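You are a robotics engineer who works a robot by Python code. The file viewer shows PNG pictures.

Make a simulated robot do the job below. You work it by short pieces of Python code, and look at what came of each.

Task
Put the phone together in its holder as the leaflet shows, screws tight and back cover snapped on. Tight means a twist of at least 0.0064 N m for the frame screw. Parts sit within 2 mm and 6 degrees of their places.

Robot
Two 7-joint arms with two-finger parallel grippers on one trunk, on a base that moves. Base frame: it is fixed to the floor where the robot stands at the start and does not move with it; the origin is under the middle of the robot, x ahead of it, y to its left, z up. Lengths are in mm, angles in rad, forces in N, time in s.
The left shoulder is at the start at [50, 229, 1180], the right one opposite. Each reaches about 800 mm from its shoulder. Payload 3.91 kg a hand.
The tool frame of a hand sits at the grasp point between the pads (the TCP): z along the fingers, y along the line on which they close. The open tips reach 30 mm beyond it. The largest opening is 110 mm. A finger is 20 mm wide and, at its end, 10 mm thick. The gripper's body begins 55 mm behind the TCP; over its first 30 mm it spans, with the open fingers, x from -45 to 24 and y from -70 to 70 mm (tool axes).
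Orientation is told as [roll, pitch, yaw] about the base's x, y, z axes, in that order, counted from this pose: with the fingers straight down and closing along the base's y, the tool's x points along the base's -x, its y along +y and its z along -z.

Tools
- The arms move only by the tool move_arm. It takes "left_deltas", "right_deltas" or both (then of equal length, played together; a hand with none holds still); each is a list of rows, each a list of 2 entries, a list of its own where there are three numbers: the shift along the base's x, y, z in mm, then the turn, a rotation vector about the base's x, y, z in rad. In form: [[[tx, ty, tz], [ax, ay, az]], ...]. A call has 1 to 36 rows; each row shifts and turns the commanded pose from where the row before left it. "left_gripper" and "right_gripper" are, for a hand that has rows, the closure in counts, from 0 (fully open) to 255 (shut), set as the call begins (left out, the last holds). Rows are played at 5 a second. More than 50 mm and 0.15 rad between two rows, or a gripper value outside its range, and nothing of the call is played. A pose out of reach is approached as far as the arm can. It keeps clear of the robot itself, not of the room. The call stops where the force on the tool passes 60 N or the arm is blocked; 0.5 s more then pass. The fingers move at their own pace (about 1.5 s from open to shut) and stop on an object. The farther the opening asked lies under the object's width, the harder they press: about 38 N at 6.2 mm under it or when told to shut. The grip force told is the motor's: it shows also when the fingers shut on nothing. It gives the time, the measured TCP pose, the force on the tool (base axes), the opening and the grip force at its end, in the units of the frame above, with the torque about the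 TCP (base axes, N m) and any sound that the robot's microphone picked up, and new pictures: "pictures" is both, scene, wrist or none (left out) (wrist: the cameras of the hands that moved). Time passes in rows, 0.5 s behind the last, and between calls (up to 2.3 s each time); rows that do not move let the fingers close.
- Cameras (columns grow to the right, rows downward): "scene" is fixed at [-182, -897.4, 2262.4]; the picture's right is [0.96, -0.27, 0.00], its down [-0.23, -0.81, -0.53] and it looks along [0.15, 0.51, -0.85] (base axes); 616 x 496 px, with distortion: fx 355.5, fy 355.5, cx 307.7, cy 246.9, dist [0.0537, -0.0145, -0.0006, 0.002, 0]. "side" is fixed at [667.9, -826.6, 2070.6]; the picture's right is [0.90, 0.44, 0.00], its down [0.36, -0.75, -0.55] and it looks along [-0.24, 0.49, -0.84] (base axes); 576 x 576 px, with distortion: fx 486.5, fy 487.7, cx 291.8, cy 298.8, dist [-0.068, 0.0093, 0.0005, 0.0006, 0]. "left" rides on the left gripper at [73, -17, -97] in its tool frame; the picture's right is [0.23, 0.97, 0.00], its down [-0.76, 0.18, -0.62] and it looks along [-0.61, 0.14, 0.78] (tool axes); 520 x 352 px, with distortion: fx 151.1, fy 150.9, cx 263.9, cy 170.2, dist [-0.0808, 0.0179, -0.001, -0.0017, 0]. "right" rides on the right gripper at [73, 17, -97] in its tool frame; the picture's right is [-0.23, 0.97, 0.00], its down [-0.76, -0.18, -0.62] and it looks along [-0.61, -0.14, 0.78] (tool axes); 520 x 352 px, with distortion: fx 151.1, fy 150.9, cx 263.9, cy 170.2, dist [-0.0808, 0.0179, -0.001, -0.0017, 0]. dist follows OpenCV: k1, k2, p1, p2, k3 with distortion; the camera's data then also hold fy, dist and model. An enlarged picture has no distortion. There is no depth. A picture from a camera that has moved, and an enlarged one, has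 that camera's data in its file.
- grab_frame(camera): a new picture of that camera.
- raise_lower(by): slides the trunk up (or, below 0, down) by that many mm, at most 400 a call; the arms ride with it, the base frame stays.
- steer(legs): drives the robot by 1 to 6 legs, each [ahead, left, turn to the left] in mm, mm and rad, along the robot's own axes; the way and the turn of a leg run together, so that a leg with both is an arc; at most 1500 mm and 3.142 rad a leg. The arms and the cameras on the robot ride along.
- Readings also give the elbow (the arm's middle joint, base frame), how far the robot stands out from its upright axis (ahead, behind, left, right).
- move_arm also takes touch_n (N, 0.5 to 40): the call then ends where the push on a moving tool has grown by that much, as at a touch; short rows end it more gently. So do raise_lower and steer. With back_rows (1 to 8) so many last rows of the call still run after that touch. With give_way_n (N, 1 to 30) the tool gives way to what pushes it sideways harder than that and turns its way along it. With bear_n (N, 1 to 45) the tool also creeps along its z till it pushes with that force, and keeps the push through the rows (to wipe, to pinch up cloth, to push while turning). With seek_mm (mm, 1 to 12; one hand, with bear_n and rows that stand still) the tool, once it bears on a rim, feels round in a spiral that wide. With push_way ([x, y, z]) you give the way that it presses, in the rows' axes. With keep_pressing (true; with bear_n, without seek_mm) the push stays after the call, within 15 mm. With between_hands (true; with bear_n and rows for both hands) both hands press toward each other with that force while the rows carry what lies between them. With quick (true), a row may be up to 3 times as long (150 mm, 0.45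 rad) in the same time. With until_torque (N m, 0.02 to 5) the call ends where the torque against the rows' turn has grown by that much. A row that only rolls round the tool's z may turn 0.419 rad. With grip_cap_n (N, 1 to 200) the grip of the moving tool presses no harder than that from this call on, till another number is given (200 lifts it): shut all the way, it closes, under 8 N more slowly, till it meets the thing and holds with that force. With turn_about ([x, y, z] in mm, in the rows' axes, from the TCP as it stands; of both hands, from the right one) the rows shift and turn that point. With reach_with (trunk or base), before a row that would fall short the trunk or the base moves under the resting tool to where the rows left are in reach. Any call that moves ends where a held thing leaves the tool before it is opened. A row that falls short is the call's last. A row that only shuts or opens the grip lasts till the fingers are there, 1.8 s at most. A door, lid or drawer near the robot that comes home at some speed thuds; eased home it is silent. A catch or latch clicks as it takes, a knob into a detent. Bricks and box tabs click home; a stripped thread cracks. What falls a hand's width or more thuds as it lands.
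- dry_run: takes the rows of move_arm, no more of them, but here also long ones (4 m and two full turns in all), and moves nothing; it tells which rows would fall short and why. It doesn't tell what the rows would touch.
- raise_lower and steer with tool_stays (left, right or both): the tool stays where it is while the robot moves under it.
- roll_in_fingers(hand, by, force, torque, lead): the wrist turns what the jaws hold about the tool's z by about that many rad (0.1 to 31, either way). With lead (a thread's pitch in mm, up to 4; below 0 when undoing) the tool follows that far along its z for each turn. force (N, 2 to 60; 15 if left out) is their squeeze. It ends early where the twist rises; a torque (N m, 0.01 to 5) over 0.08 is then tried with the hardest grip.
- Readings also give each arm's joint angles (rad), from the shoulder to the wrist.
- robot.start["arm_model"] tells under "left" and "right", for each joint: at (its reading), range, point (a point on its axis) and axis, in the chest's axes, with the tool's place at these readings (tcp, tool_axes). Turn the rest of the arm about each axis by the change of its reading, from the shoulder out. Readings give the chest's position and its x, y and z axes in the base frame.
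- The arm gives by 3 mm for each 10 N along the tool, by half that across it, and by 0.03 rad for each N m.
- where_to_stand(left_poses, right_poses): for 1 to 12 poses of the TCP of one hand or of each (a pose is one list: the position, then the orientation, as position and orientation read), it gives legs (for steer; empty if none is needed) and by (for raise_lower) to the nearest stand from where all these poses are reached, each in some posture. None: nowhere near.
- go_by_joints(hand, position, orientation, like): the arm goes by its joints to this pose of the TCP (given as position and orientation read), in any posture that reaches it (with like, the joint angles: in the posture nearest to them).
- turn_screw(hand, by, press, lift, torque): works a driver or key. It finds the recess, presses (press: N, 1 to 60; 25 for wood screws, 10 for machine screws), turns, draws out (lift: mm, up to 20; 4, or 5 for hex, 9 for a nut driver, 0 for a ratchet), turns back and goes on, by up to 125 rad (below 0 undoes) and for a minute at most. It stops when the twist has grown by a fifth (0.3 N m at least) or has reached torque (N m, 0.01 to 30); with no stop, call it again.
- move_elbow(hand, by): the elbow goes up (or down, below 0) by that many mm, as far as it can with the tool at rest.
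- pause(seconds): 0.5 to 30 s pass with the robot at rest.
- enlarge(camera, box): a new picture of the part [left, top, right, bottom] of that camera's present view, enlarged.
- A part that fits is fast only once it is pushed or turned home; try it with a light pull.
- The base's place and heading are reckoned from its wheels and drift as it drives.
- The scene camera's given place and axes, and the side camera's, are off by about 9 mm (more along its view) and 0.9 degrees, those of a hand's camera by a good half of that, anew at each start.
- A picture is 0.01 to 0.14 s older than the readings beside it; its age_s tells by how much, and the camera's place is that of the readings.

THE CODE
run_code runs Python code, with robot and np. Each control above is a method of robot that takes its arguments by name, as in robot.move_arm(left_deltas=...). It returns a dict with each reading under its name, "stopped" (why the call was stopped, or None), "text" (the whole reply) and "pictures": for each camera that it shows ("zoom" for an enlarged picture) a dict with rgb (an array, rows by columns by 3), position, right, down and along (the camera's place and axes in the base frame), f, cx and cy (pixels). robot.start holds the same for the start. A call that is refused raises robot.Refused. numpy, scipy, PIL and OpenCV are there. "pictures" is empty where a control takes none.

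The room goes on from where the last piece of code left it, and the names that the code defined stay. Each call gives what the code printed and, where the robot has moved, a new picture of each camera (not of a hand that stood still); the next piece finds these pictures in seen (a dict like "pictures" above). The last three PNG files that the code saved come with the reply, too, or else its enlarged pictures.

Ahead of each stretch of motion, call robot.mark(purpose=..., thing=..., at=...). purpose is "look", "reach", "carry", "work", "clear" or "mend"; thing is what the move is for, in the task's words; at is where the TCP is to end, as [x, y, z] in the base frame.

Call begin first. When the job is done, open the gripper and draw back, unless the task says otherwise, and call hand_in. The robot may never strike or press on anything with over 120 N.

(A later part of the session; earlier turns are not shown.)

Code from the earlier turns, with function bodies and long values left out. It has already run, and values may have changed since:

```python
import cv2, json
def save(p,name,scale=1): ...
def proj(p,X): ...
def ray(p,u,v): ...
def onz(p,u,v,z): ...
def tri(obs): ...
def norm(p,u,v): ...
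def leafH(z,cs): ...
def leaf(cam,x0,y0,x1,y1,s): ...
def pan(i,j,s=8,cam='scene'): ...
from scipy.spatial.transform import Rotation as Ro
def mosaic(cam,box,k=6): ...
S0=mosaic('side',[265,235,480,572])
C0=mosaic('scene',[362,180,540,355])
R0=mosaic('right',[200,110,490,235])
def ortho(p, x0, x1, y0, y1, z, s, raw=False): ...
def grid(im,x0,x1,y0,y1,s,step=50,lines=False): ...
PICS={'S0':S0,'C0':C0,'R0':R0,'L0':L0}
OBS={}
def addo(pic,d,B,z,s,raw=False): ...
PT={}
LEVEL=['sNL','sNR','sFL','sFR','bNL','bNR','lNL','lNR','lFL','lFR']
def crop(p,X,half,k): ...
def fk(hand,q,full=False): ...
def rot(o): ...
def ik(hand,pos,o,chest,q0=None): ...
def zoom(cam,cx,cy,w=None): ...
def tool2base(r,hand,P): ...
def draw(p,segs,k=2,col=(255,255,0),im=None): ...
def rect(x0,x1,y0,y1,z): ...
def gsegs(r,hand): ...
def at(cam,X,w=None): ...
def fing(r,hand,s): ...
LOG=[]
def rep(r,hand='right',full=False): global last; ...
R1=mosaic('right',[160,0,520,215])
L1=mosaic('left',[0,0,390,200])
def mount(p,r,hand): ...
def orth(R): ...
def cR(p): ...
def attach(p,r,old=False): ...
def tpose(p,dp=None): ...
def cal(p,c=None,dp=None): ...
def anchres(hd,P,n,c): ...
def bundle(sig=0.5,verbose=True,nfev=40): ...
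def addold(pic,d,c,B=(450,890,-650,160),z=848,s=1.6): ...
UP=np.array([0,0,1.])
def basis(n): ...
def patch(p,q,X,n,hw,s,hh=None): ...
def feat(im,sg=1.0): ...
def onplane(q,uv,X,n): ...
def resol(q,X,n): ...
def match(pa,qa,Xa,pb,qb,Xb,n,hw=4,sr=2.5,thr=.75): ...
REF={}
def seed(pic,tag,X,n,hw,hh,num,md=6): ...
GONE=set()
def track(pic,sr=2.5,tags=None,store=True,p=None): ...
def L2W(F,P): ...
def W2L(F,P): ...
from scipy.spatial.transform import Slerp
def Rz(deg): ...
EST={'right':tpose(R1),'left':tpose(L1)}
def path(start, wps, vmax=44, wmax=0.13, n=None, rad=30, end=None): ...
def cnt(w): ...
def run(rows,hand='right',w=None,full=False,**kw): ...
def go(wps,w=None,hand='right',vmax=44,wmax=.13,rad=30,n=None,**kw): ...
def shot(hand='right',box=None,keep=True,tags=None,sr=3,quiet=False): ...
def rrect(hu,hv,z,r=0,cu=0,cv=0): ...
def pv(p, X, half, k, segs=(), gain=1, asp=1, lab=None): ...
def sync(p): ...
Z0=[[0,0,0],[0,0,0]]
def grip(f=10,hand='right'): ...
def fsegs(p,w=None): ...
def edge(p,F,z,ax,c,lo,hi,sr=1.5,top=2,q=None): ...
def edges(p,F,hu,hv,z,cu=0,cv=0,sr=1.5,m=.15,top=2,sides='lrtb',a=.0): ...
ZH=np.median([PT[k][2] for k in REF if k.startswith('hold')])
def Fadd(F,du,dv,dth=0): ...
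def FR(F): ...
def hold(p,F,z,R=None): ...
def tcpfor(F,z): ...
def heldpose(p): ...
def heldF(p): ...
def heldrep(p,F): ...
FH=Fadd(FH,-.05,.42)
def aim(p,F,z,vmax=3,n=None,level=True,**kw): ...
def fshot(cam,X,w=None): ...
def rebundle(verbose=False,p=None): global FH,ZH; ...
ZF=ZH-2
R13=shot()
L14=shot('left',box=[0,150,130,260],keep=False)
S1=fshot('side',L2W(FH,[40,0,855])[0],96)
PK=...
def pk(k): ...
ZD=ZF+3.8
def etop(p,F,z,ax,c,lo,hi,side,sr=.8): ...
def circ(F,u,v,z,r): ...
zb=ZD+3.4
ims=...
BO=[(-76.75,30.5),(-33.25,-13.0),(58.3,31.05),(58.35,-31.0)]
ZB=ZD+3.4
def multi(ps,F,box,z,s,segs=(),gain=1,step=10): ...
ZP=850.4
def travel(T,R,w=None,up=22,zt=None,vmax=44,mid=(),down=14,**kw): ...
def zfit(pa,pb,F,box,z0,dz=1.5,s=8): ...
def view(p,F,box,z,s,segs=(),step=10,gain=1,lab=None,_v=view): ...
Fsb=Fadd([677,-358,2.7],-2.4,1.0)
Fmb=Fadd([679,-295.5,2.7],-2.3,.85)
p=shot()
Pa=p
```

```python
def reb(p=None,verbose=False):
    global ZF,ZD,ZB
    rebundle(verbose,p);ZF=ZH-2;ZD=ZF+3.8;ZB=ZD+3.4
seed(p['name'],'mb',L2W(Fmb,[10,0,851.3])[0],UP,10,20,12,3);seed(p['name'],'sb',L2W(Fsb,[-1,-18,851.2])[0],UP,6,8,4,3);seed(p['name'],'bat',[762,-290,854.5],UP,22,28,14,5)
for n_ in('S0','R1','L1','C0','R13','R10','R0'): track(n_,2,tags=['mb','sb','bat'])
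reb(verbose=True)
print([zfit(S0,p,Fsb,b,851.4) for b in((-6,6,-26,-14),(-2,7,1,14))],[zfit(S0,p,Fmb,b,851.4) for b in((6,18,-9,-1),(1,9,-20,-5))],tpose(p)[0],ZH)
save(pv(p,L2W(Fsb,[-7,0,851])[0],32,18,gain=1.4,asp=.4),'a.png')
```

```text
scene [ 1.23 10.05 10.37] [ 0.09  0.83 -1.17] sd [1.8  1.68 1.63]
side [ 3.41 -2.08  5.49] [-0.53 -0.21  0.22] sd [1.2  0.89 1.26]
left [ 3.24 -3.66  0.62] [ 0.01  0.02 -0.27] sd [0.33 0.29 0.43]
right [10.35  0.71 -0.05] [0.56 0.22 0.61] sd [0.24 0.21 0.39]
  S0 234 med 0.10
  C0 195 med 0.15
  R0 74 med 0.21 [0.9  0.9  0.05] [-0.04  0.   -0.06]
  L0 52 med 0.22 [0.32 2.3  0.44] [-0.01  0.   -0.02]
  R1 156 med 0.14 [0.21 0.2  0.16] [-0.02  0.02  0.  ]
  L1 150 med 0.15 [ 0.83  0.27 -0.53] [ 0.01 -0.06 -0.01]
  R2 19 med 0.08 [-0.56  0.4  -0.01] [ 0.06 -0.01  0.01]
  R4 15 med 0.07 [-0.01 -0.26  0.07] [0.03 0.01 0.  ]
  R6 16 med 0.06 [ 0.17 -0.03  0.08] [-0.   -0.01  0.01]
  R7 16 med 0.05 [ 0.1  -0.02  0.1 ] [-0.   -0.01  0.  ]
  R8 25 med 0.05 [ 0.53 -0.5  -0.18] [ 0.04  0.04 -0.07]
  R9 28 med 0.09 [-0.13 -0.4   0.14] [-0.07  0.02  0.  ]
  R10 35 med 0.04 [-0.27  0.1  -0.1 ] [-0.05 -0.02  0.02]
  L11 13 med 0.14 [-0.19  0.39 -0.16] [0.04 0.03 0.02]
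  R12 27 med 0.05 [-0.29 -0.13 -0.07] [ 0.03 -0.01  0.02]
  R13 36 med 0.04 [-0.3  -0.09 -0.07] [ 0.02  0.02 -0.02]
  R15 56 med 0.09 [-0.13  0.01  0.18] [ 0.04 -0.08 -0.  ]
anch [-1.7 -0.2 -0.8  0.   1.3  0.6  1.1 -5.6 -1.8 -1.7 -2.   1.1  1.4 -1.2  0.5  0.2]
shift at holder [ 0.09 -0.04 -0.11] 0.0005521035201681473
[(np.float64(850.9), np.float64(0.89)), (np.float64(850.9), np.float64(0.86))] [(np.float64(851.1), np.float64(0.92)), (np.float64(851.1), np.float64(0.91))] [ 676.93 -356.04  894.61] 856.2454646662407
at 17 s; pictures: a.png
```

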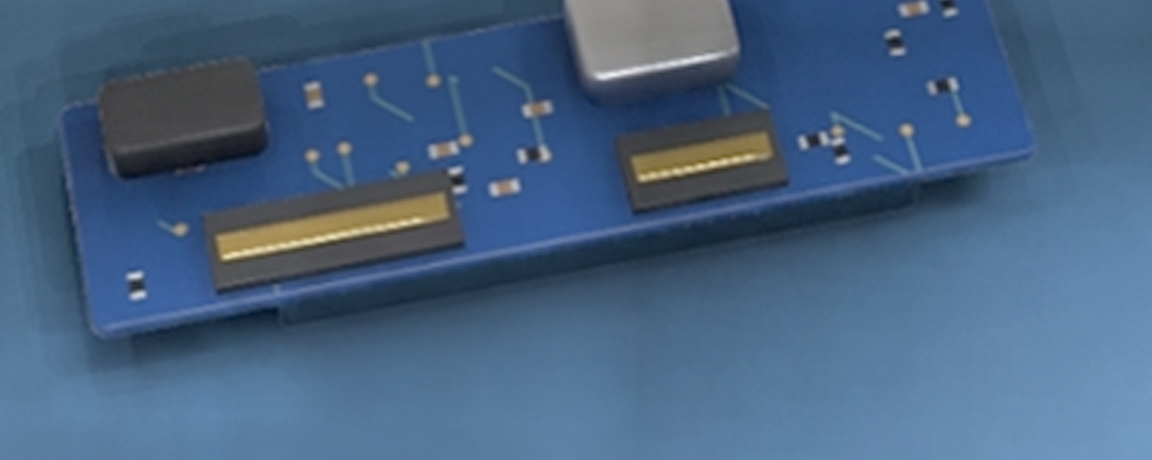

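```python
ZP=850.1;TIP=29.8
Fsb=Fadd(Fsb,0,.25);sync(p)
go([([Fsb[0],Fsb[1],ZP+TIP-.1],Rz(-87.3))],w=60,vmax=5)
p=shot();print('tips',tpose(p)[0][2]-TIP,W2L(Fsb,tpose(p)[0]))
save(view(p,Fsb,(-20,20,-45,45),850.9,6,fsegs(p),5,1.3),'a.png');print(Pa['q'],p['q'])
```

```text
t 18.3 pos [677.5, -356.4, 878.3] ori [-0.001, 0.0, -1.52] F [0.1, 0.2, -0.2] M [0.01, -0.01, -0.02] w 59.9 g 0.0 stop None
    ["right joints allow a turn about the tool's z of: [4.014, -2.094]"]
R16 58 med 0.14 TCP [ 678.12 -356.04  878.4 ] dp [-0.07  0.16 -0.41] [ 0.01 -0.07 -0.01] vs cmd [-0.01 -0.5  -1.4 ] [ 0.   -0.01  0.25]
tips 848.6021078223881 [[  0.5   -0.04 878.4 ]]
[1.112, 1.007, -1.265, 1.742, -1.824, 1.522, -0.904] [1.087, 0.995, -1.278, 1.717, -1.843, 1.491, -0.918]
at 18 s; pictures: scene, right, side, a.png
```

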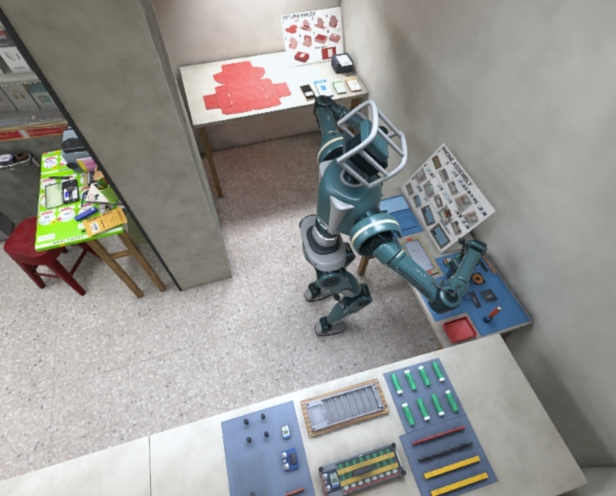

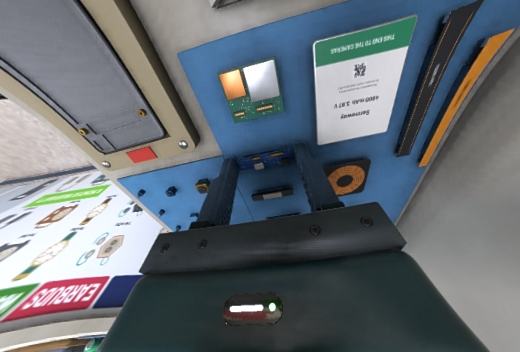

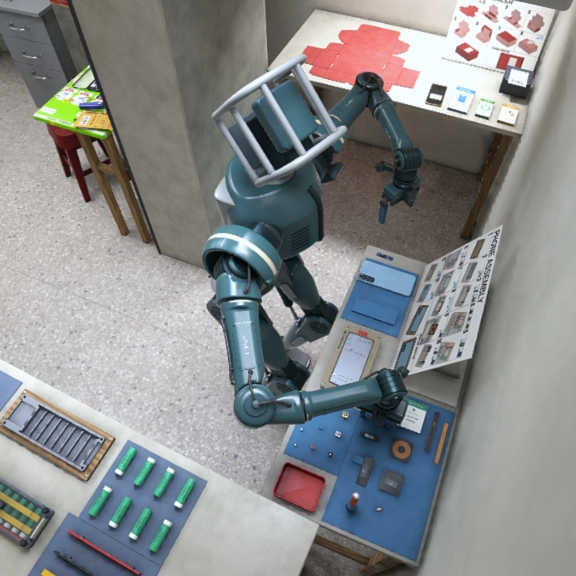

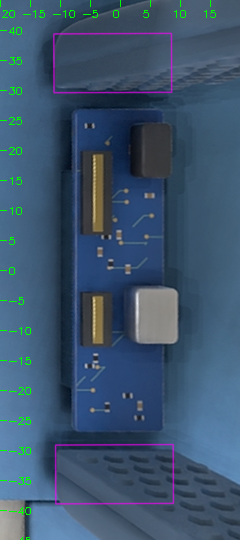

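```python
CMD={'right':[np.array([679.37,-356.14,879.21]),EST['right'][1].copy()]};EL=[]
_run=run
def run(rows,hand='right',w=None,full=False,**kw):
    r=_run(rows,hand,w,full,**kw)
    if hand=='right':
        for d,a in rows: CMD['right'][0]=CMD['right'][0]+np.array(d);CMD['right'][1]=Ro.from_rotvec(a).as_matrix()@CMD['right'][1]
    return r
_shot=shot
def shot(hand='right',box=None,keep=True,tags=None,sr=3,quiet=False):
    p=_shot(hand,box,keep,tags,sr,True);T,R=tpose(p)
    if hand=='right':
        p['CMD']=[a.copy() for a in CMD['right']];e=T-CMD['right'][0];er=np.degrees(Ro.from_matrix(R@CMD['right'][1].T).as_rotvec())
        print(p['name'],'n',sum(1 for k in REF if (k,p['name']) in OBS),'TCP',T,'dp',p['dp'][:3],'vs aim',T-EST[hand][0],'e',e,er)
    return p
def rep(r,hand='right',full=False):
    global last
    last=r;LOG.append({k:v for k,v in r.items() if k!='pictures'})
    if full: print(r['text']);return
    print('t',r.get('time_s'),'pos',r.get(hand+'_position'),'F',r.get(hand+'_mean force',r.get(hand+'_force')),'M',r.get(hand+'_moment'),'w',r.get(hand+'_gripper_width'),'g',r.get(hand+'_grip_force'),*(['STOP',r['stopped']] if r.get('stopped') else []))
    ex=[l for l in r['text'].split('\n') if l.split(':')[0] not in robot.start and 'mean force' not in l and 'joints allow' not in l]
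    if ex: print('   ',ex)
sync(p)
run([[[0,0,1.2],[0,0,0]],[[0,0,.55],[0,0,0]]])
p=shot();print('tips',tpose(p)[0][2]-TIP)
if abs(tpose(p)[0][2]-TIP-849.9)<.35:
    sync(p);grip(6);GONE.add('sb');p=shot();edges(p,Fsb,7.2,26.7,850.9,a=.2,sr=1.2)
save(view(p,Fsb,(-15,15,-35,35),850.9,10,fsegs(p),5,1.5),'a.png')
```

```text
t 18.9 pos [677.0, -356.4, 880.8] F [0.1, -0.2, -0.4] M [-0.02, 0.01, 0.01] w 59.9 g 0.1
R17 n 58 TCP [ 678.92 -356.02  880.22] dp [ 1.3  -0.   -0.74] vs aim [0.8  0.02 0.07] e [-0.45  0.12 -0.74] [ 0.04 -0.02  0.26]
tips 850.4176989056854
at 19 s; pictures: scene, side, a.png
```

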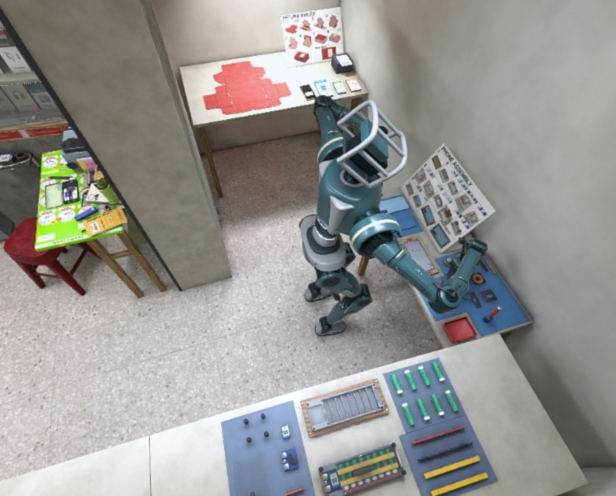

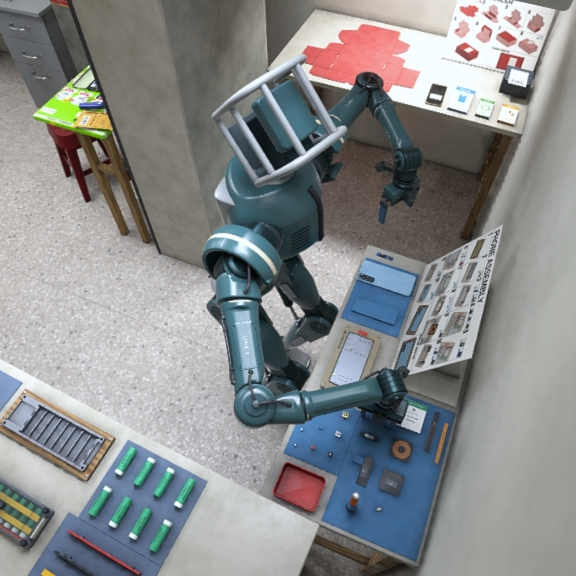

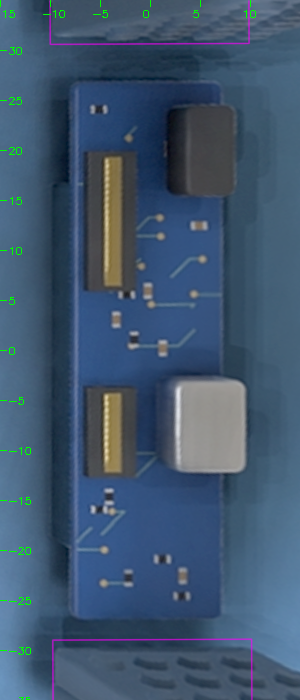

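```python
sync(p)
run([[[-0.3,0,-.55],[0,0,0]],Z0,Z0,Z0,Z0,Z0],w=0,grip_cap_n=6)
GONE.add('sb');p=shot();print('tips',tpose(p)[0][2]-TIP);edges(p,Fsb,7.2,26.7,850.9,a=.2,sr=1.2)
save(view(p,Fsb,(-15,15,-35,35),850.9,10,fsegs(p),5,1.5),'a.png')
```

```text
t 20.7 pos [679.2, -354.4, 880.8] F [-0.33, 0.08, 0.08] M [0.01, 0.0, 0.01] w 53.4 g 7.6
R18 n 53 TCP [ 679.26 -355.06  879.96] dp [-0.01 -0.48 -0.34] vs aim [0.63 0.96 0.29] e [ 0.19  1.08 -0.45] [ 0.03 -0.04  0.24]
tips 850.162368302877
   l -7.20 [(-7.64, 104), (-7.16, -73)] | [(-7.32, 115), (-6.52, -116)]
   r 7.20 [(7.04, 37), (7.44, -28)] | [(6.56, -24), (8.16, -76)]
   t 26.70 [(25.86, -46), (27.82, -28)] | [(25.66, 36), (25.98, -47)]
   b -26.70 [(-26.54, -52), (-25.62, -86)] | [(-25.98, 82), (-25.58, -157)]
at 21 s; pictures: scene, right, side, a.png
```

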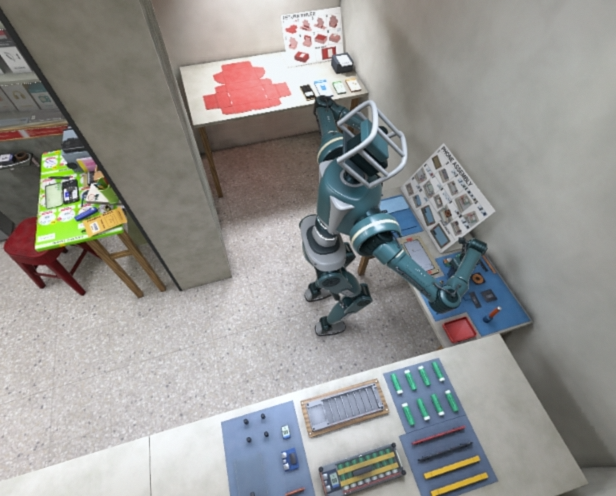

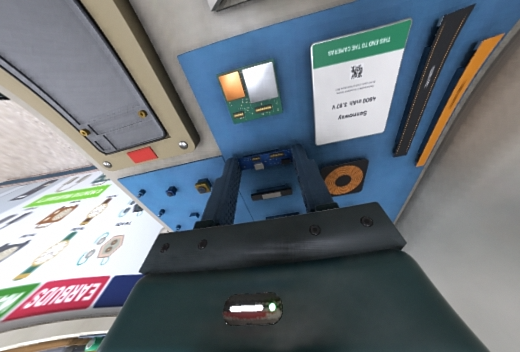

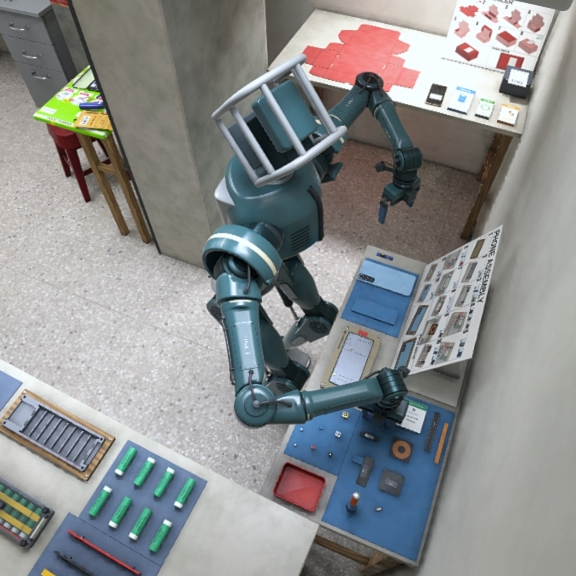

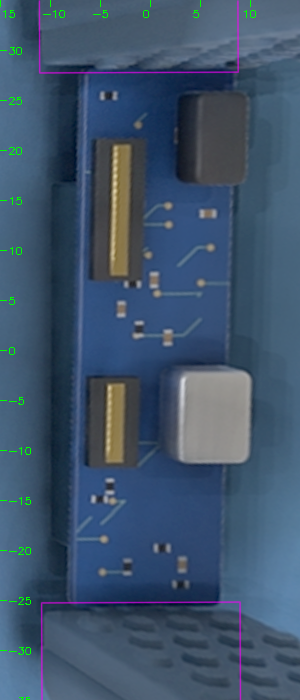

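```python
for n_ in PICS:
    if 'q' in PICS[n_] and n_[0]=='R':
        P_=PICS[n_];T,A=fk('right',P_['q']);C=Ro.from_rotvec([0,0,.0091]).as_matrix();Tv,Rv=tpose(P_)
        print(n_,(np.array(P_['q'])*1000).astype(int),'vis-fk',Tv-(C@T+[217,-58,1180]),np.degrees(Ro.from_matrix(Rv@(C@A).T).as_rotvec()),'chest',P_['chest'])
def reg(pa,Fa,za,pb,Fb,zb,box,s=10,sg=1.5):
    # pose Fb of a part in picture pb, so that it looks as in picture pa at Fa
    A=feat(view(pa,Fa,box,za,s,step=1e6),sg);A=(A-A.mean())/A.std()
    def f(x):
        B_=feat(view(pb,Fadd(Fb,*x),box,zb,s,step=1e6),sg);return -np.mean(A*(B_-B_.mean())/B_.std())
    from scipy.optimize import minimize
    g=[(f((a,b,c)),(a,b,c)) for a in(-1.2,-.6,0,.6,1.2) for b in(-1.2,-.6,0,.6,1.2) for c in(-1.5,0,1.5)];x0=np.array(min(g)[1])
    r=minimize(f,x0,method='Nelder-Mead',options=dict(initial_simplex=np.vstack([x0,x0+np.diag([.3,.3,.7])]),xatol=.01,fatol=1e-4))
    print('reg',r.x,'ncc %.2f'%-r.fun);return Fadd(Fb,*r.x)
edges(Pa,Fsb,7.2,26.7,850.9,a=.2,sr=1.0)
Fh=reg(Pa,Fsb,850.9,p,Fsb,850.9,(-7,7,-24,24))
save(np.hstack([view(Pa,Fsb,(-12,12,-32,32),850.9,12,[L2W(Fsb,rrect(7.2,26.7,850.9))],5,1.5),view(p,Fh,(-12,12,-32,32),850.9,12,[L2W(Fh,rrect(7.2,26.7,850.9))],5,1.5)]),'a.png')
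```

```text
R2 [ 1248   271 -1527  1906 -1876  1634 -1562] vis-fk [ 0.25  0.71 -0.64] [-0.01 -0.08  0.08] chest [216.5, -58.3, 1179.7]
R4 [ 1208   283 -1569  1883 -1934  1580 -1585] vis-fk [ 0.32  0.97 -0.63] [ 0.12  0.02 -0.  ] chest [216.5, -58.2, 1179.7]
R5 [ 1210   283 -1567  1885 -1932  1581 -1583] vis-fk [ 0.27  0.61 -1.34] [0.05 0.07 0.03] chest [216.5, -58.2, 1179.7]
R6 [ 1210   283 -1567  1885 -1932  1581 -1583] vis-fk [ 0.2   0.59 -1.13] [0.05 0.06 0.04] chest [216.5, -58.2, 1179.7]
R7 [ 1210   283 -1567  1885 -1932  1581 -1583] vis-fk [ 0.23  0.6  -1.01] [0.06 0.06 0.03] chest [216.5, -58.3, 1179.7]
R8 [ 1049   881 -1358  2194 -1955  1600  -333] vis-fk [ 0.22 -0.34 -0.83] [-0.05  0.04 -0.02] chest [216.5, -58.2, 1179.7]
R9 [ 1044   890 -1360  2197 -1960  1595  -337] vis-fk [-0.09  0.25 -1.04] [0.06 0.04 0.06] chest [216.5, -58.2, 1179.7]
R10 [ 1042   892 -1358  2199 -1958  1590  -347] vis-fk [ 0.08 -0.22 -1.2 ] [-0.06  0.07  0.04] chest [216.7, -58.2, 1179.7]
R12 [ 1042   892 -1360  2201 -1958  1593  -337] vis-fk [ 0.41  0.05 -0.96] [0.02 0.02 0.06] chest [216.5, -58.3, 1179.7]
R13 [ 1042   892 -1360  2201 -1958  1593  -339] vis-fk [ 0.13  0.18 -1.  ] [ 0.01  0.08 -0.08] chest [216.5, -58.2, 1179.7]
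R15 [ 1112  1006 -1265  1742 -1824  1522  -904] vis-fk [-0.08 -0.3  -1.67] [-0.05  0.1  -0.02] chest [216.5, -58.3, 1179.7]
R16 [ 1087   995 -1278  1717 -1843  1491  -918] vis-fk [ 0.32  0.2  -1.39] [ 0.02 -0.01  0.04] chest [216.6, -58.3, 1179.7]
R17 [ 1091   995 -1276  1716 -1840  1494  -920] vis-fk [ 0.13  0.34 -1.75] [-0.    0.06  0.03] chest [216.5, -58.2, 1179.7]
R18 [ 1091   991 -1276  1714 -1841  1494  -918] vis-fk [-0.17  0.   -1.71] [-0.05  0.05  0.03] chest [216.5, -58.3, 1179.7]
   l -7.20 [(-7.64, 188), (-7.2, -122)] | [(-7.56, 217), (-7.2, -184)]
   r 7.20 [(6.92, 30), (7.32, -33)] | [(7.32, -59), (8.08, 43)]
   t 26.70 [(26.94, -184), (27.38, 89)] | [(26.66, 102), (27.02, -133)]
   b -26.70 [(-26.94, 62)] | [(-26.98, 54), (-26.7, -54)]
reg [ 0.5   1.05 -1.28] ncc 0.89
at 21 s; pictures: a.png
```

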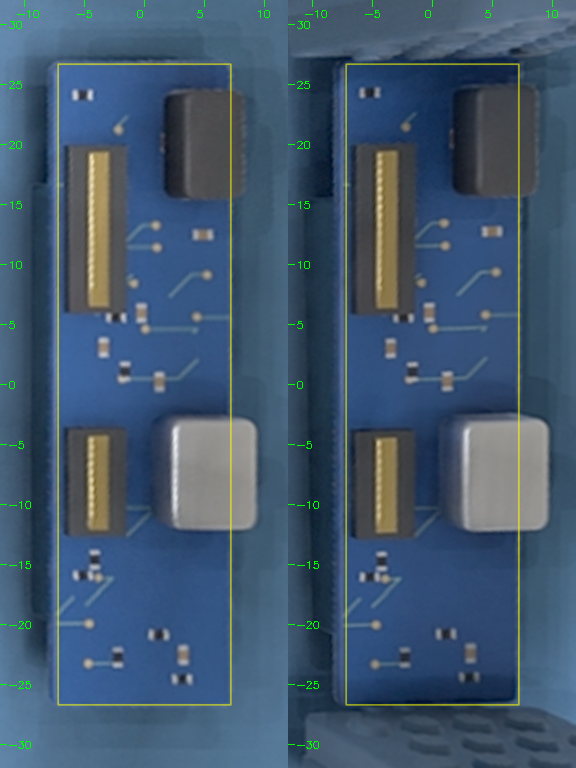

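```python
def path(start,wps,vmax=44,wmax=.13,n=None,rad=30,vend=.8,kk=.55):
    P=[np.array(start[0],float)]+[np.array(w[0],float) for w in wps];Rs=[start[1]]
    for w in wps: Rs.append(Rs[-1] if w[1] is None else w[1])
    Q=Ro.from_matrix(np.array(Rs));k=len(P)
    L=[max(np.linalg.norm(P[i+1]-P[i])/vmax,(Q[i+1]*Q[i].inv()).magnitude()/wmax,1e-6) for i in range(k-1)]
    S=np.concatenate([[0],np.cumsum(L)]);sl=Slerp(S,Q);P=np.array(P)
    lin=lambda s:np.array([np.interp(s,S,P[:,j]) for j in range(3)])
    def pos(s):
        for i in range(1,k-1):
            a=min(rad/max(np.linalg.norm(P[i]-P[i-1]),1e-6),.5)*L[i-1];b=min(rad/max(np.linalg.norm(P[i+1]-P[i]),1e-6),.5)*L[i]
            if S[i]-a<s<S[i]+b:
                t=(s-S[i]+a)/(a+b);return (1-t)**2*lin(S[i]-a)+2*t*(1-t)*P[i]+t*t*lin(S[i]+b)
        return lin(s)
    ss=[];s=0
    while s<S[-1]-1e-9:
        rem=S[-1]-s;st=min(1,(.18,.4,.7,1)[min(len(ss),3)] if vmax>8 else 1,vend/vmax+kk*rem)
        s=S[-1] if rem-st<.3*vend/vmax else s+st;ss.append(s)
    rows=[];pp=P[0];qq=Q[0]
    for s in ss:
        p=pos(s);q=sl(s);rows.append([(p-pp).tolist(),(q*qq.inv()).as_rotvec().tolist()]);pp,qq=p,q
    return rows+[Z0]*(n or 0)
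def PF(k,du=0,dv=0): d=pk(k);return Fadd(FH,d['cu']+du,d['cv']+dv)
PK['sb']=(64.8,80.3,-20.2,34.4)
hold(p,Fadd(Fh,.06,0),ZP);sync(p)
def carry(F,z,hov=5,thing='',up=24,**kw):
    robot.mark(purpose='carry',thing=thing,at=tcpfor(F,z)[0].tolist());T,R=tcpfor(F,z+hov);return travel(T,R,up=up,**kw)
def chk(F,k,hu,hv,th,box=None,s=10,gain=1.4,r=0,z=None):
    global p
    p=shot();heldrep(p,F);Fh,zh=heldF(p);print('   tips above deck %.2f'%(tpose(p)[0][2]-TIP-ZD))
    d=pk(k) if k else None;box=box or (-hu-8,hu+8,-hv-6,hv+6)
    save(view(p,F,box,z or ZD,s,([(L2W(FH,rrect(d['hu'],d['hv'],ZD,0,d['cu'],d['cv'])),(0,255,255))] if k else [])+[L2W(Fh,rrect(hu,hv,zh+th,r))],5,gain),'a.png');return p
carry(PF('sb'),ZD,5,'sub board')
p=chk(PF('sb'),'sb',7.25,26.75,.8,s=8)
```

```text
t 22.7 pos [570.4, -302.5, 893.2] F [-0.3, 0.6, 0.3] M [0.05, -0.01, 0.02] w 53.4 g 8.0
R19 n 41 TCP [ 570.99 -302.27  892.94] dp [ 0.16 -0.24 -0.34] vs aim [ 0.64 -0.48  0.03] e [ 0.82  0.6  -0.41] [0.02 0.18 0.22]
held part in target frame [  0.51   0.5  863.08] turn about u,v,z [-0.22 -0.   -0.02]
   tips above deck 5.10
at 23 s; pictures: scene, right, side, a.png
```

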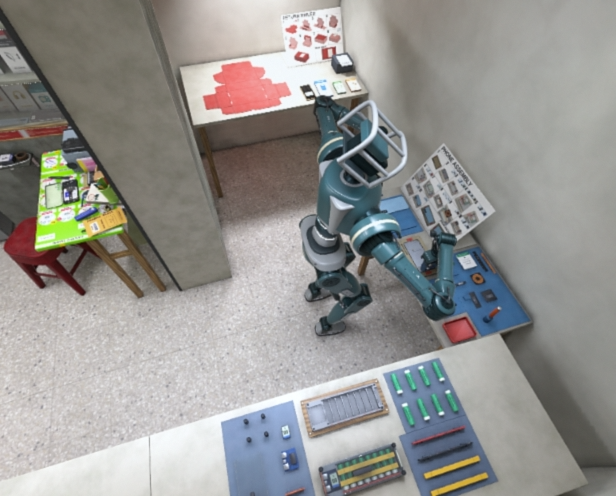

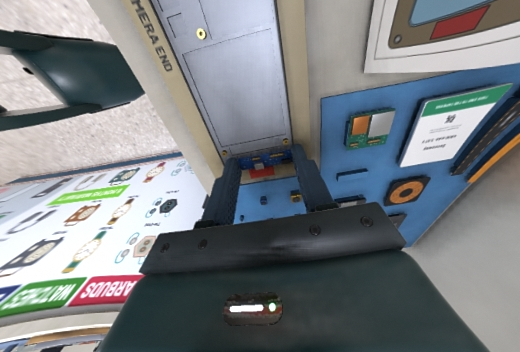

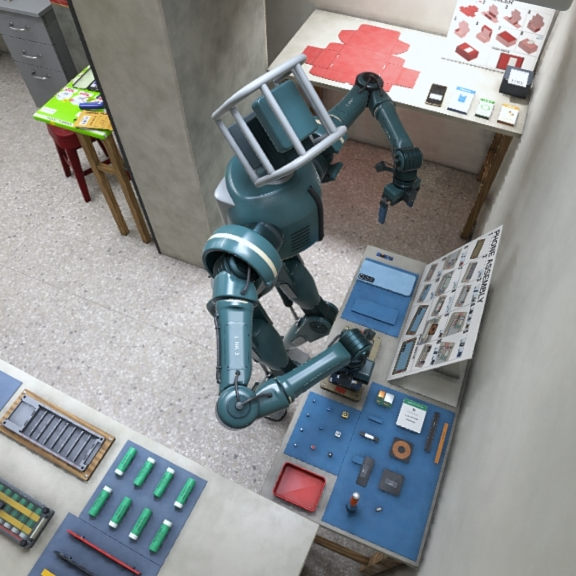

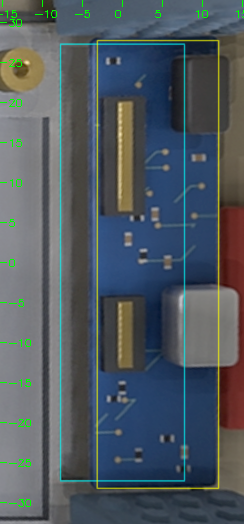

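```python
aim(p,PF('sb'),ZD+.25,vmax=3)
p=chk(PF('sb'),'sb',7.25,26.75,.8,s=10)
```

```text
t 23.4 pos [569.3, -300.6, 887.9] F [0.2, 0.2, 1.4] M [-0.06, -0.04, -0.01] w 53.4 g 7.7
R20 n 40 TCP [ 570.4  -301.34  888.31] dp [ 0.35 -0.98  0.31] vs aim [0.04 0.44 0.15] e [ 0.86  1.04 -0.26] [0.   0.29 0.22]
held part in target frame [ -0.44   0.   858.45] turn about u,v,z [-0.11 -0.01  0.01]
   tips above deck 0.46
at 23 s; pictures: scene, right, side, a.png
```

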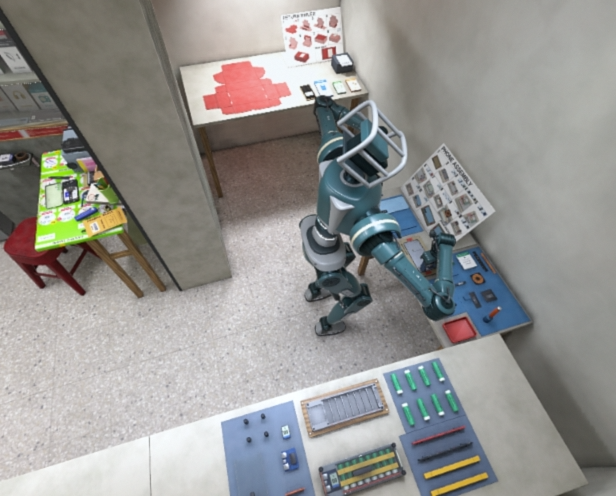

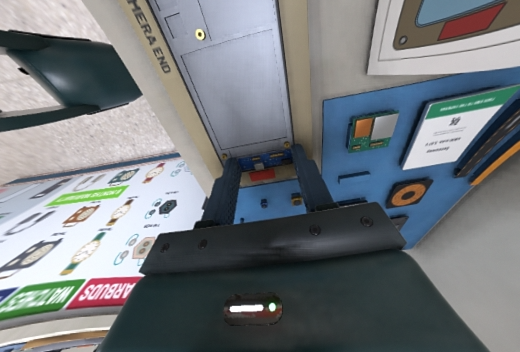

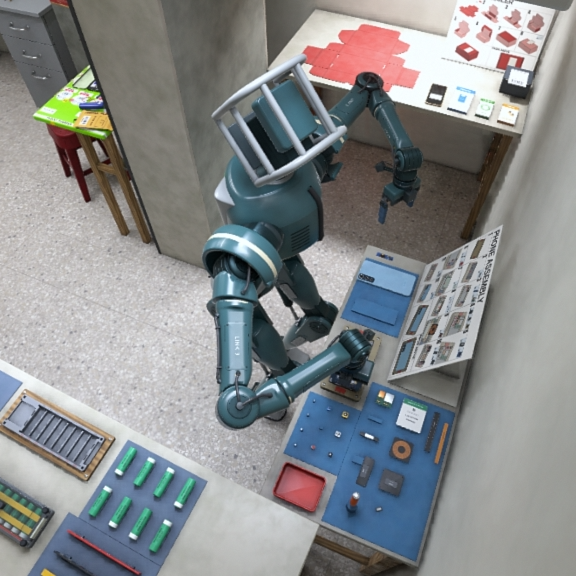

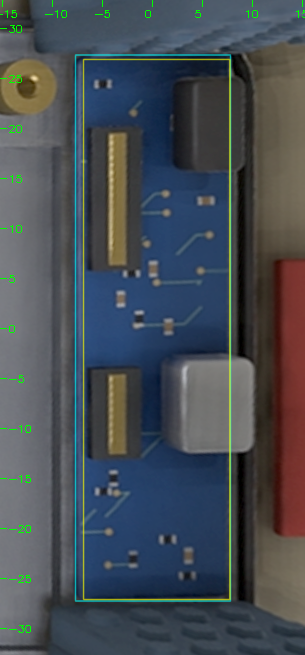

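```python
def nudge(du,dv,dz,dth=0,**kw):
    d=FR(FH)@np.array([du,dv,dz]);return run([[d.tolist(),[0,0,float(np.radians(dth))]]],**kw)
def off(p,F): X,R=heldpose(p);return W2L(F,X)[0]
def release(w,thing):
    robot.mark(purpose='clear',thing=thing,at=EST['right'][0].tolist());return run([Z0],w=w)
sync(p);nudge(.42,0,.25)
p=chk(PF('sb'),'sb',7.25,26.75,.8,s=10)
if np.abs(off(p,PF('sb'))[:2]).max()<.3:
    sync(p);release(58,'sub board');p=shot();F=PF('sb')
    save(view(p,F,(-15,15,-33,33),ZD-.7,10,[L2W(F,rrect(7.25,26.75,ZD-.7))],5,1.4),'a.png')
```

```text
t 23.7 pos [570.2, -301.9, 888.5] F [0.5, 0.4, 2.5] M [-0.03, -0.03, 0.0] w 53.4 g 8.0
R21 n 39 TCP [ 569.79 -301.19  888.32] dp [-0.42 -0.18 -0.53] vs aim [-0.63  0.57 -0.24] e [ 0.23  1.62 -0.51] [-0.02  0.3   0.23]
held part in target frame [ -0.61  -0.6  858.45] turn about u,v,z [-0.12 -0.04  0.01]
   tips above deck 0.47
at 24 s; pictures: scene, side, a.png
```

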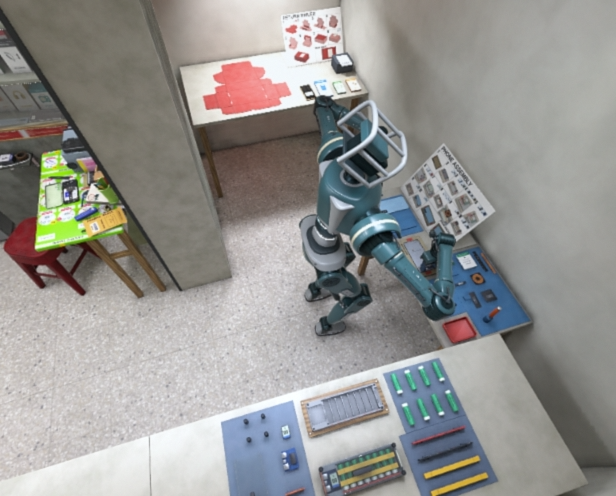

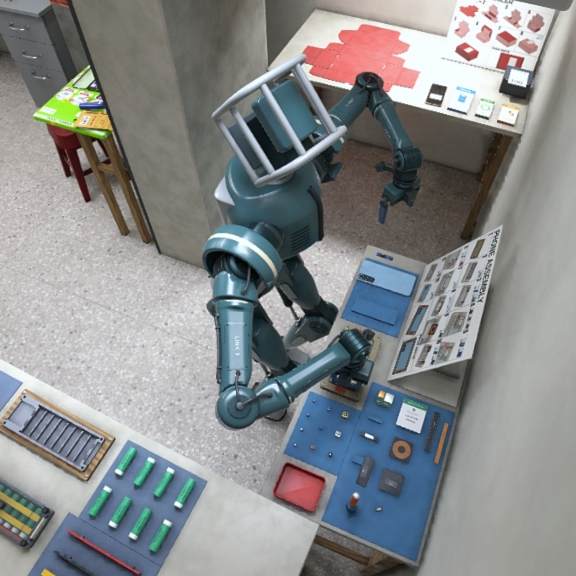

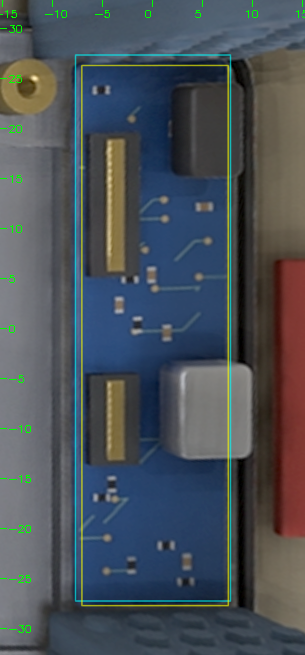

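```python
def jac(q):
    T,A=fk('right',q);J=[]
    for i in range(7):
        d=np.zeros(7);d[i]=1e-5;T2,A2=fk('right',np.array(q)+d);J.append(np.r_[(T2-T),Ro.from_matrix(A2@A.T).as_rotvec()]/1e-5)
    return np.array(J).T
seq=['R16','R17','R18','R19','R20','R21'];PICS['R16']['CMD']=[np.array([679.37,-356.14,879.21]),PICS['R17']['CMD'][1]]
for a,b in zip(seq,seq[1:]):
    A,B_=PICS[a],PICS[b];J=jac(A['q']);dc=np.r_[B_['CMD'][0]-A['CMD'][0],Ro.from_matrix(B_['CMD'][1]@A['CMD'][1].T).as_rotvec()]
    if np.abs(dc).max()>30: continue
    print(a,b,'cmd',dc[:3],'dq',(np.array(B_['q'])-A['q'])*1000,'minnorm',(np.linalg.pinv(J)@dc*1000).round(1),'null',np.linalg.svd(J)[2][-1].round(2))
print(jac(p['q'])[:3].round(0))
for l in LOG[-6:]: print(l['time_s'],l['right_position'],l['right_orientation'],l['right_elbow'],l['chest position'],l['left_joint angles'])
L=shot('left',box=[0,150,130,260],keep=False);Fh,zh=heldF(p)
save(np.hstack([pv(L,L2W(PF('sb'),[0,0,ZD])[0],45,14,sg,1.5,.4) for sg in([],)]),'a.png')
```

```text
R16 R17 cmd [0.   0.   1.75] dq [ 4.  0.  2. -1.  3.  3. -2.] minnorm [2.7 1.  1.4 2.1 2.2 3.7 0.5] null [-0.54 -0.09  0.73  0.   -0.26  0.31 -0.09]
R17 R18 cmd [-0.3   0.   -0.55] dq [ 0. -4.  0. -2. -1.  0.  2.] minnorm [-1.2  0.4 -0.5  0.7 -0.7 -1.3  0.4] null [-0.54 -0.09  0.73  0.   -0.26  0.31 -0.08]
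R19 R20 cmd [-0.64  0.48 -4.78] dq [-11.  -4.  -7.  -2. -14. -11.   2.] minnorm [ -9.8  -0.9  -6.7  -0.4 -15.9 -12.    2.2] null [ 0.62  0.08 -0.71 -0.    0.14 -0.28  0.09]
R20 R21 cmd [ 0.02 -0.42  0.25] dq [0. 0. 0. 2. 0. 2. 1.] minnorm [ 0.3  1.4  0.5  0.1  0.9 -0.1 -1.2] null [ 0.62  0.08 -0.71 -0.    0.14 -0.28  0.1 ]
[[ 291.  -15.  255. -210. -165.  -94.    0.]
 [   0. -409.   38.  221.   94. -165.   -0.]
 [ 300.    9.  261.   98.    0.    0.   -0.]]
18.3 [677.5, -356.4, 878.3] [-0.001, 0.0, -1.52] [437.0, -534.1, 1097.7] [216.6, -58.3, 1179.7] [1.52, 1.534, -1.644, 2.412, -1.663, 1.487, -2.761]
18.9 [677.0, -356.4, 880.8] [-0.001, 0.002, -1.52] [437.8, -535.6, 1098.7] [216.5, -58.2, 1179.7] [1.52, 1.534, -1.644, 2.412, -1.663, 1.487, -2.761]
20.7 [679.2, -354.4, 880.8] [-0.001, 0.0, -1.52] [439.8, -532.6, 1095.5] [216.5, -58.3, 1179.7] [1.52, 1.534, -1.644, 2.412, -1.663, 1.487, -2.761]
22.7 [570.4, -302.5, 893.2] [-0.002, 0.002, -1.498] [406.3, -553.4, 1103.6] [216.5, -58.3, 1179.7] [1.52, 1.534, -1.644, 2.412, -1.663, 1.487, -2.761]
23.4 [569.3, -300.6, 887.9] [0.0, 0.002, -1.496] [404.6, -551.7, 1100.0] [216.4, -58.2, 1179.8] [1.52, 1.534, -1.644, 2.412, -1.663, 1.487, -2.761]
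23.7 [570.2, -301.9, 888.5] [0.0, 0.001, -1.496] [404.6, -551.7, 1100.0] [216.4, -58.2, 1179.8] [1.52, 1.534, -1.644, 2.412, -1.663, 1.487, -2.761]
at 24 s; pictures: a.png
```

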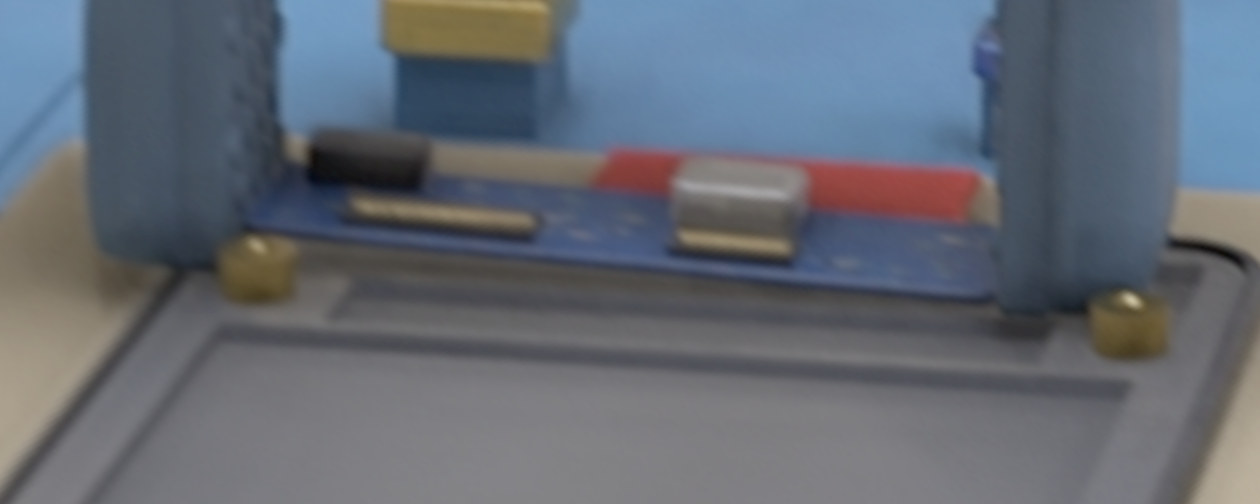

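```python
sync(p);nudge(.55,.5,.7)
p=chk(PF('sb'),'sb',7.25,26.75,.8,s=10);print(p['q'])
if np.abs(off(p,PF('sb'))[:2]).max()<.5:
    sync(p);release(58,'sub board');p=shot();F=PF('sb')
    save(view(p,F,(-15,15,-33,33),ZD-.7,10,[L2W(F,rrect(7.25,26.75,ZD-.7))],5,1.4),'a.png')
```

```text
t 24.1 pos [567.8, -301.8, 888.7] F [0.0, -0.2, 0.4] M [0.04, -0.01, -0.01] w 53.4 g 7.6
R23 n 39 TCP [ 569.28 -301.97  888.37] dp [ 0.21 -0.04 -0.51] vs aim [-1.04 -0.26 -0.64] e [-0.81  1.36 -1.15] [0.02 0.37 0.27]
held part in target frame [  0.13  -1.19 858.51] turn about u,v,z [-0.19  0.01  0.05]
   tips above deck 0.53
[1.005, 1.107, -1.293, 2.183, -1.904, 1.52, -0.588]
at 24 s; pictures: scene, side, a.png
```

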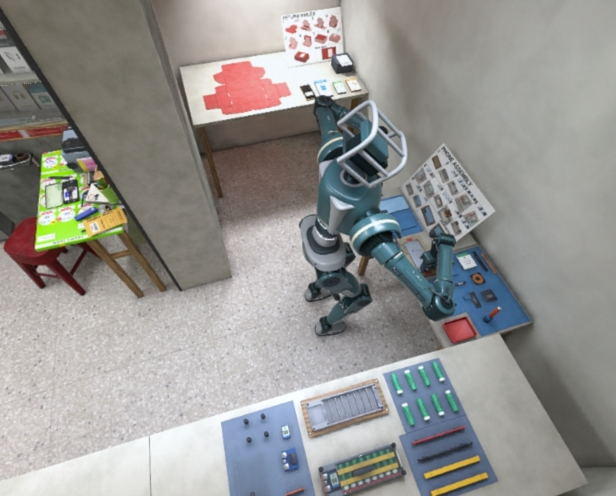

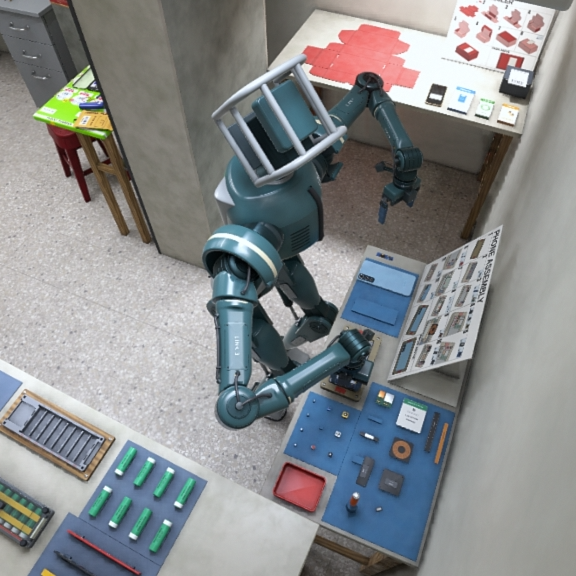

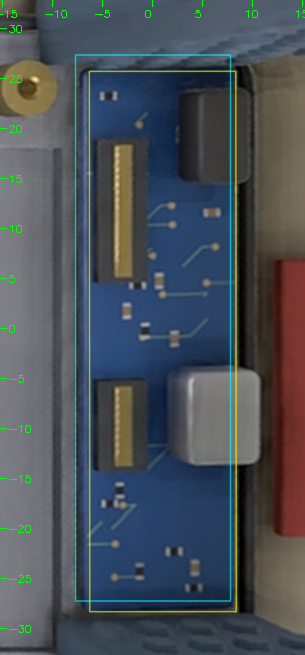

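```python
for i in range(2):
    rep(robot.pause(seconds=.8));p=chk(PF('sb'),'sb',7.25,26.75,.8,s=6);print(p['q'])
```

```text
t 24.9 pos [567.9, -301.9, 888.7] F [-0.1, 0.08, 0.3] M [-0.01, 0.0, 0.05] w 53.4 g 7.6
R24 n 38 TCP [ 569.35 -302.17  888.35] dp [ 0.2  -0.13 -0.54] vs aim [-0.96 -0.45 -0.66] e [-0.73  1.16 -1.17] [0.04 0.37 0.24]
held part in target frame [  0.31  -1.13 858.49] turn about u,v,z [-0.19  0.03  0.02]
   tips above deck 0.51
[1.005, 1.107, -1.293, 2.182, -1.904, 1.52, -0.588]
t 25.7 pos [568.0, -302.0, 888.7] F [-0.19, 0.15, -0.06] M [0.01, 0.02, 0.0] w 53.4 g 8.0
R25 n 40 TCP [ 569.45 -302.19  888.39] dp [ 0.2  -0.05 -0.46] vs aim [-0.86 -0.47 -0.63] e [-0.63  1.14 -1.14] [0.01 0.38 0.23]
held part in target frame [  0.36  -1.03 858.52] turn about u,v,z [-0.2   0.    0.01]
   tips above deck 0.54
[1.005, 1.107, -1.293, 2.182, -1.904, 1.52, -0.588]
at 26 s; pictures: scene, side, a.png
```

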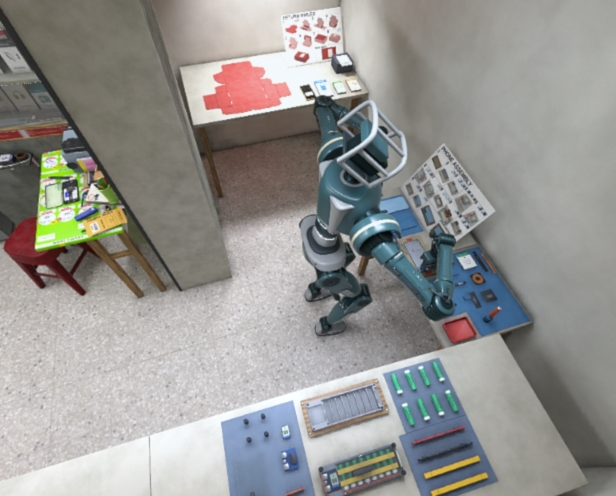

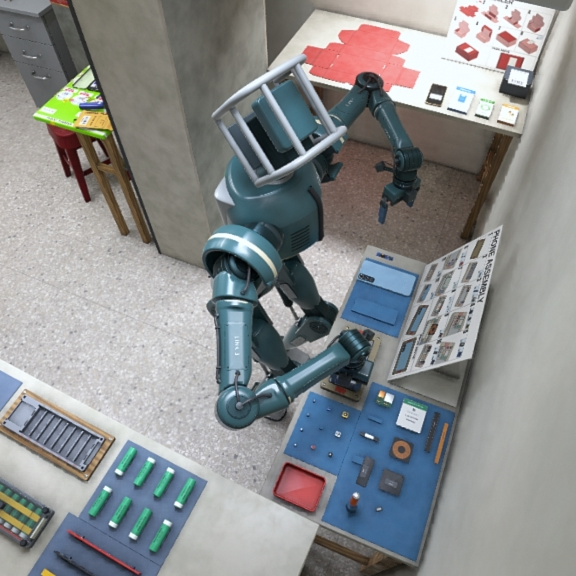

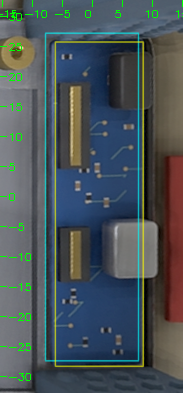

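```python
def centre(F,k,hu,hv,th,tol=(.4,.4),zt=None,tries=4,gain=.85,**kw):
    global p
    for i in range(tries):
        o=off(p,F)
        if abs(o[0])<tol[0] and abs(o[1])<tol[1] and (zt is None or o[2]<zt+.5): return True
        fz=last['right_force'][2];dz=0 if zt is None else zt-o[2]
        if fz>1.0: dz=max(dz,0)+.3*fz
        sync(p);d=FR(FH)@np.array([-o[0]*gain,-o[1]*gain,dz]);d=(d/2).tolist()
        run([[d,[0,0,0]],[d,[0,0,0]],Z0]);p=chk(F,k,hu,hv,th,**kw)
    o=off(p,F);return abs(o[0])<tol[0] and abs(o[1])<tol[1]
F=PF('sb')
if centre(F,'sb',7.25,26.75,.8,tol=(.45,.45),zt=ZD+.5,tries=3):
    sync(p);release(58,'sub board');p=shot()
    save(view(p,F,(-15,15,-33,33),ZD-.7,10,[L2W(F,rrect(7.25,26.75,ZD-.7))],5,1.4),'a.png')
```

```text
t 26.4 pos [570.5, -302.9, 888.7] F [-0.2, 0.2, -0.6] M [0.01, -0.02, 0.01] w 53.4 g 7.8
R26 n 39 TCP [ 570.59 -303.05  888.4 ] dp [-0.28 -0.23  0.57] vs aim [ 0.28 -1.2  -0.01] e [-0.35 -0.06 -1.14] [0.03 0.39 0.23]
held part in target frame [  1.26   0.06 858.54] turn about u,v,z [-0.22  0.02  0.01]
   tips above deck 0.56
t 27.1 pos [569.1, -302.3, 888.3] F [0.8, -0.6, 0.2] M [0.0, 0.0, 0.01] w 53.4 g 7.6
R27 n 39 TCP [ 570.2  -301.77  888.58] dp [0.03 0.81 0.1 ] vs aim [-0.28  0.21  0.18] e [-0.63  0.15 -0.97] [0.02 0.36 0.24]
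held part in target frame [ -0.03  -0.25 858.72] turn about u,v,z [-0.18  0.01  0.02]
   tips above deck 0.74
t 27.7 pos [568.9, -302.3, 888.2] F [0.44, 0.24, 0.03] M [0.0, 0.0, -0.01] w 57.4 g 0.0
R28 n 40 TCP [ 569.9  -301.76  888.46] dp [0.14 0.21 0.22] vs aim [-0.3   0.02 -0.12] e [-0.93  0.16 -1.09] [0.53 0.24 0.28]
at 28 s; pictures: scene, right, side, a.png
```

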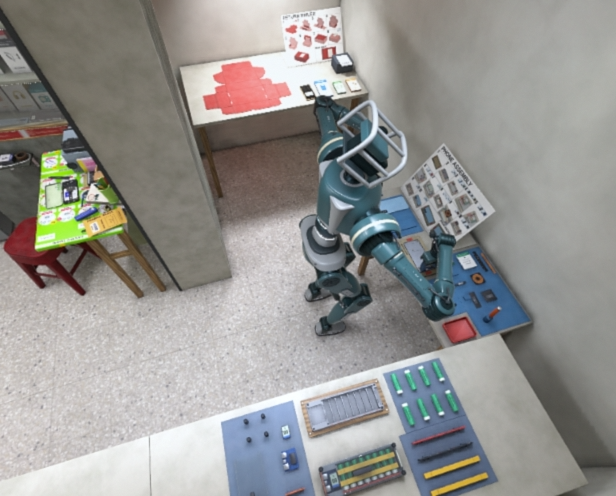

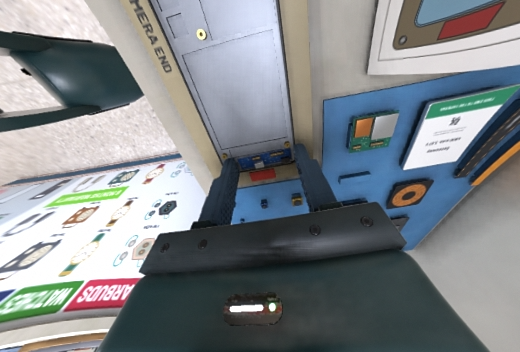

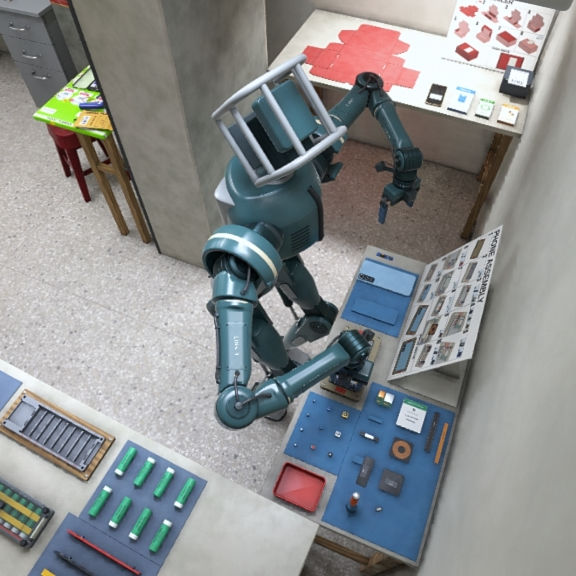

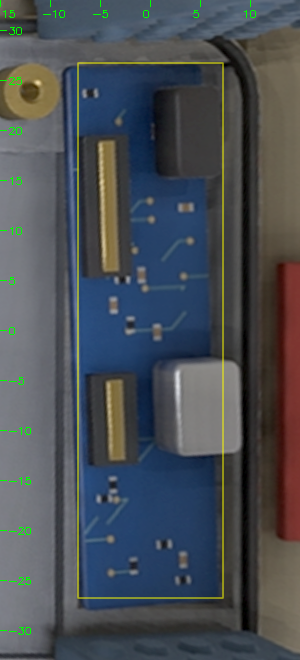

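```python
def lshot(): return shot('left',box=[0,150,130,260],keep=False)
def sshot(X): return at('side',X,96)
L=lshot();X=L2W(F,[0,0,ZD])[0];S1=sshot(X);sg=[L2W(F,rrect(7.25,26.75,ZD-.7))]
save(np.vstack([pv(L,X,36,16,sg,1.5,.35),pv(S1,X,36,16,sg,1.5,.35),pv(p,X,36,16,sg,1.5,.4)]),'a.png')
```

```text
at 28 s; pictures: a.png
```

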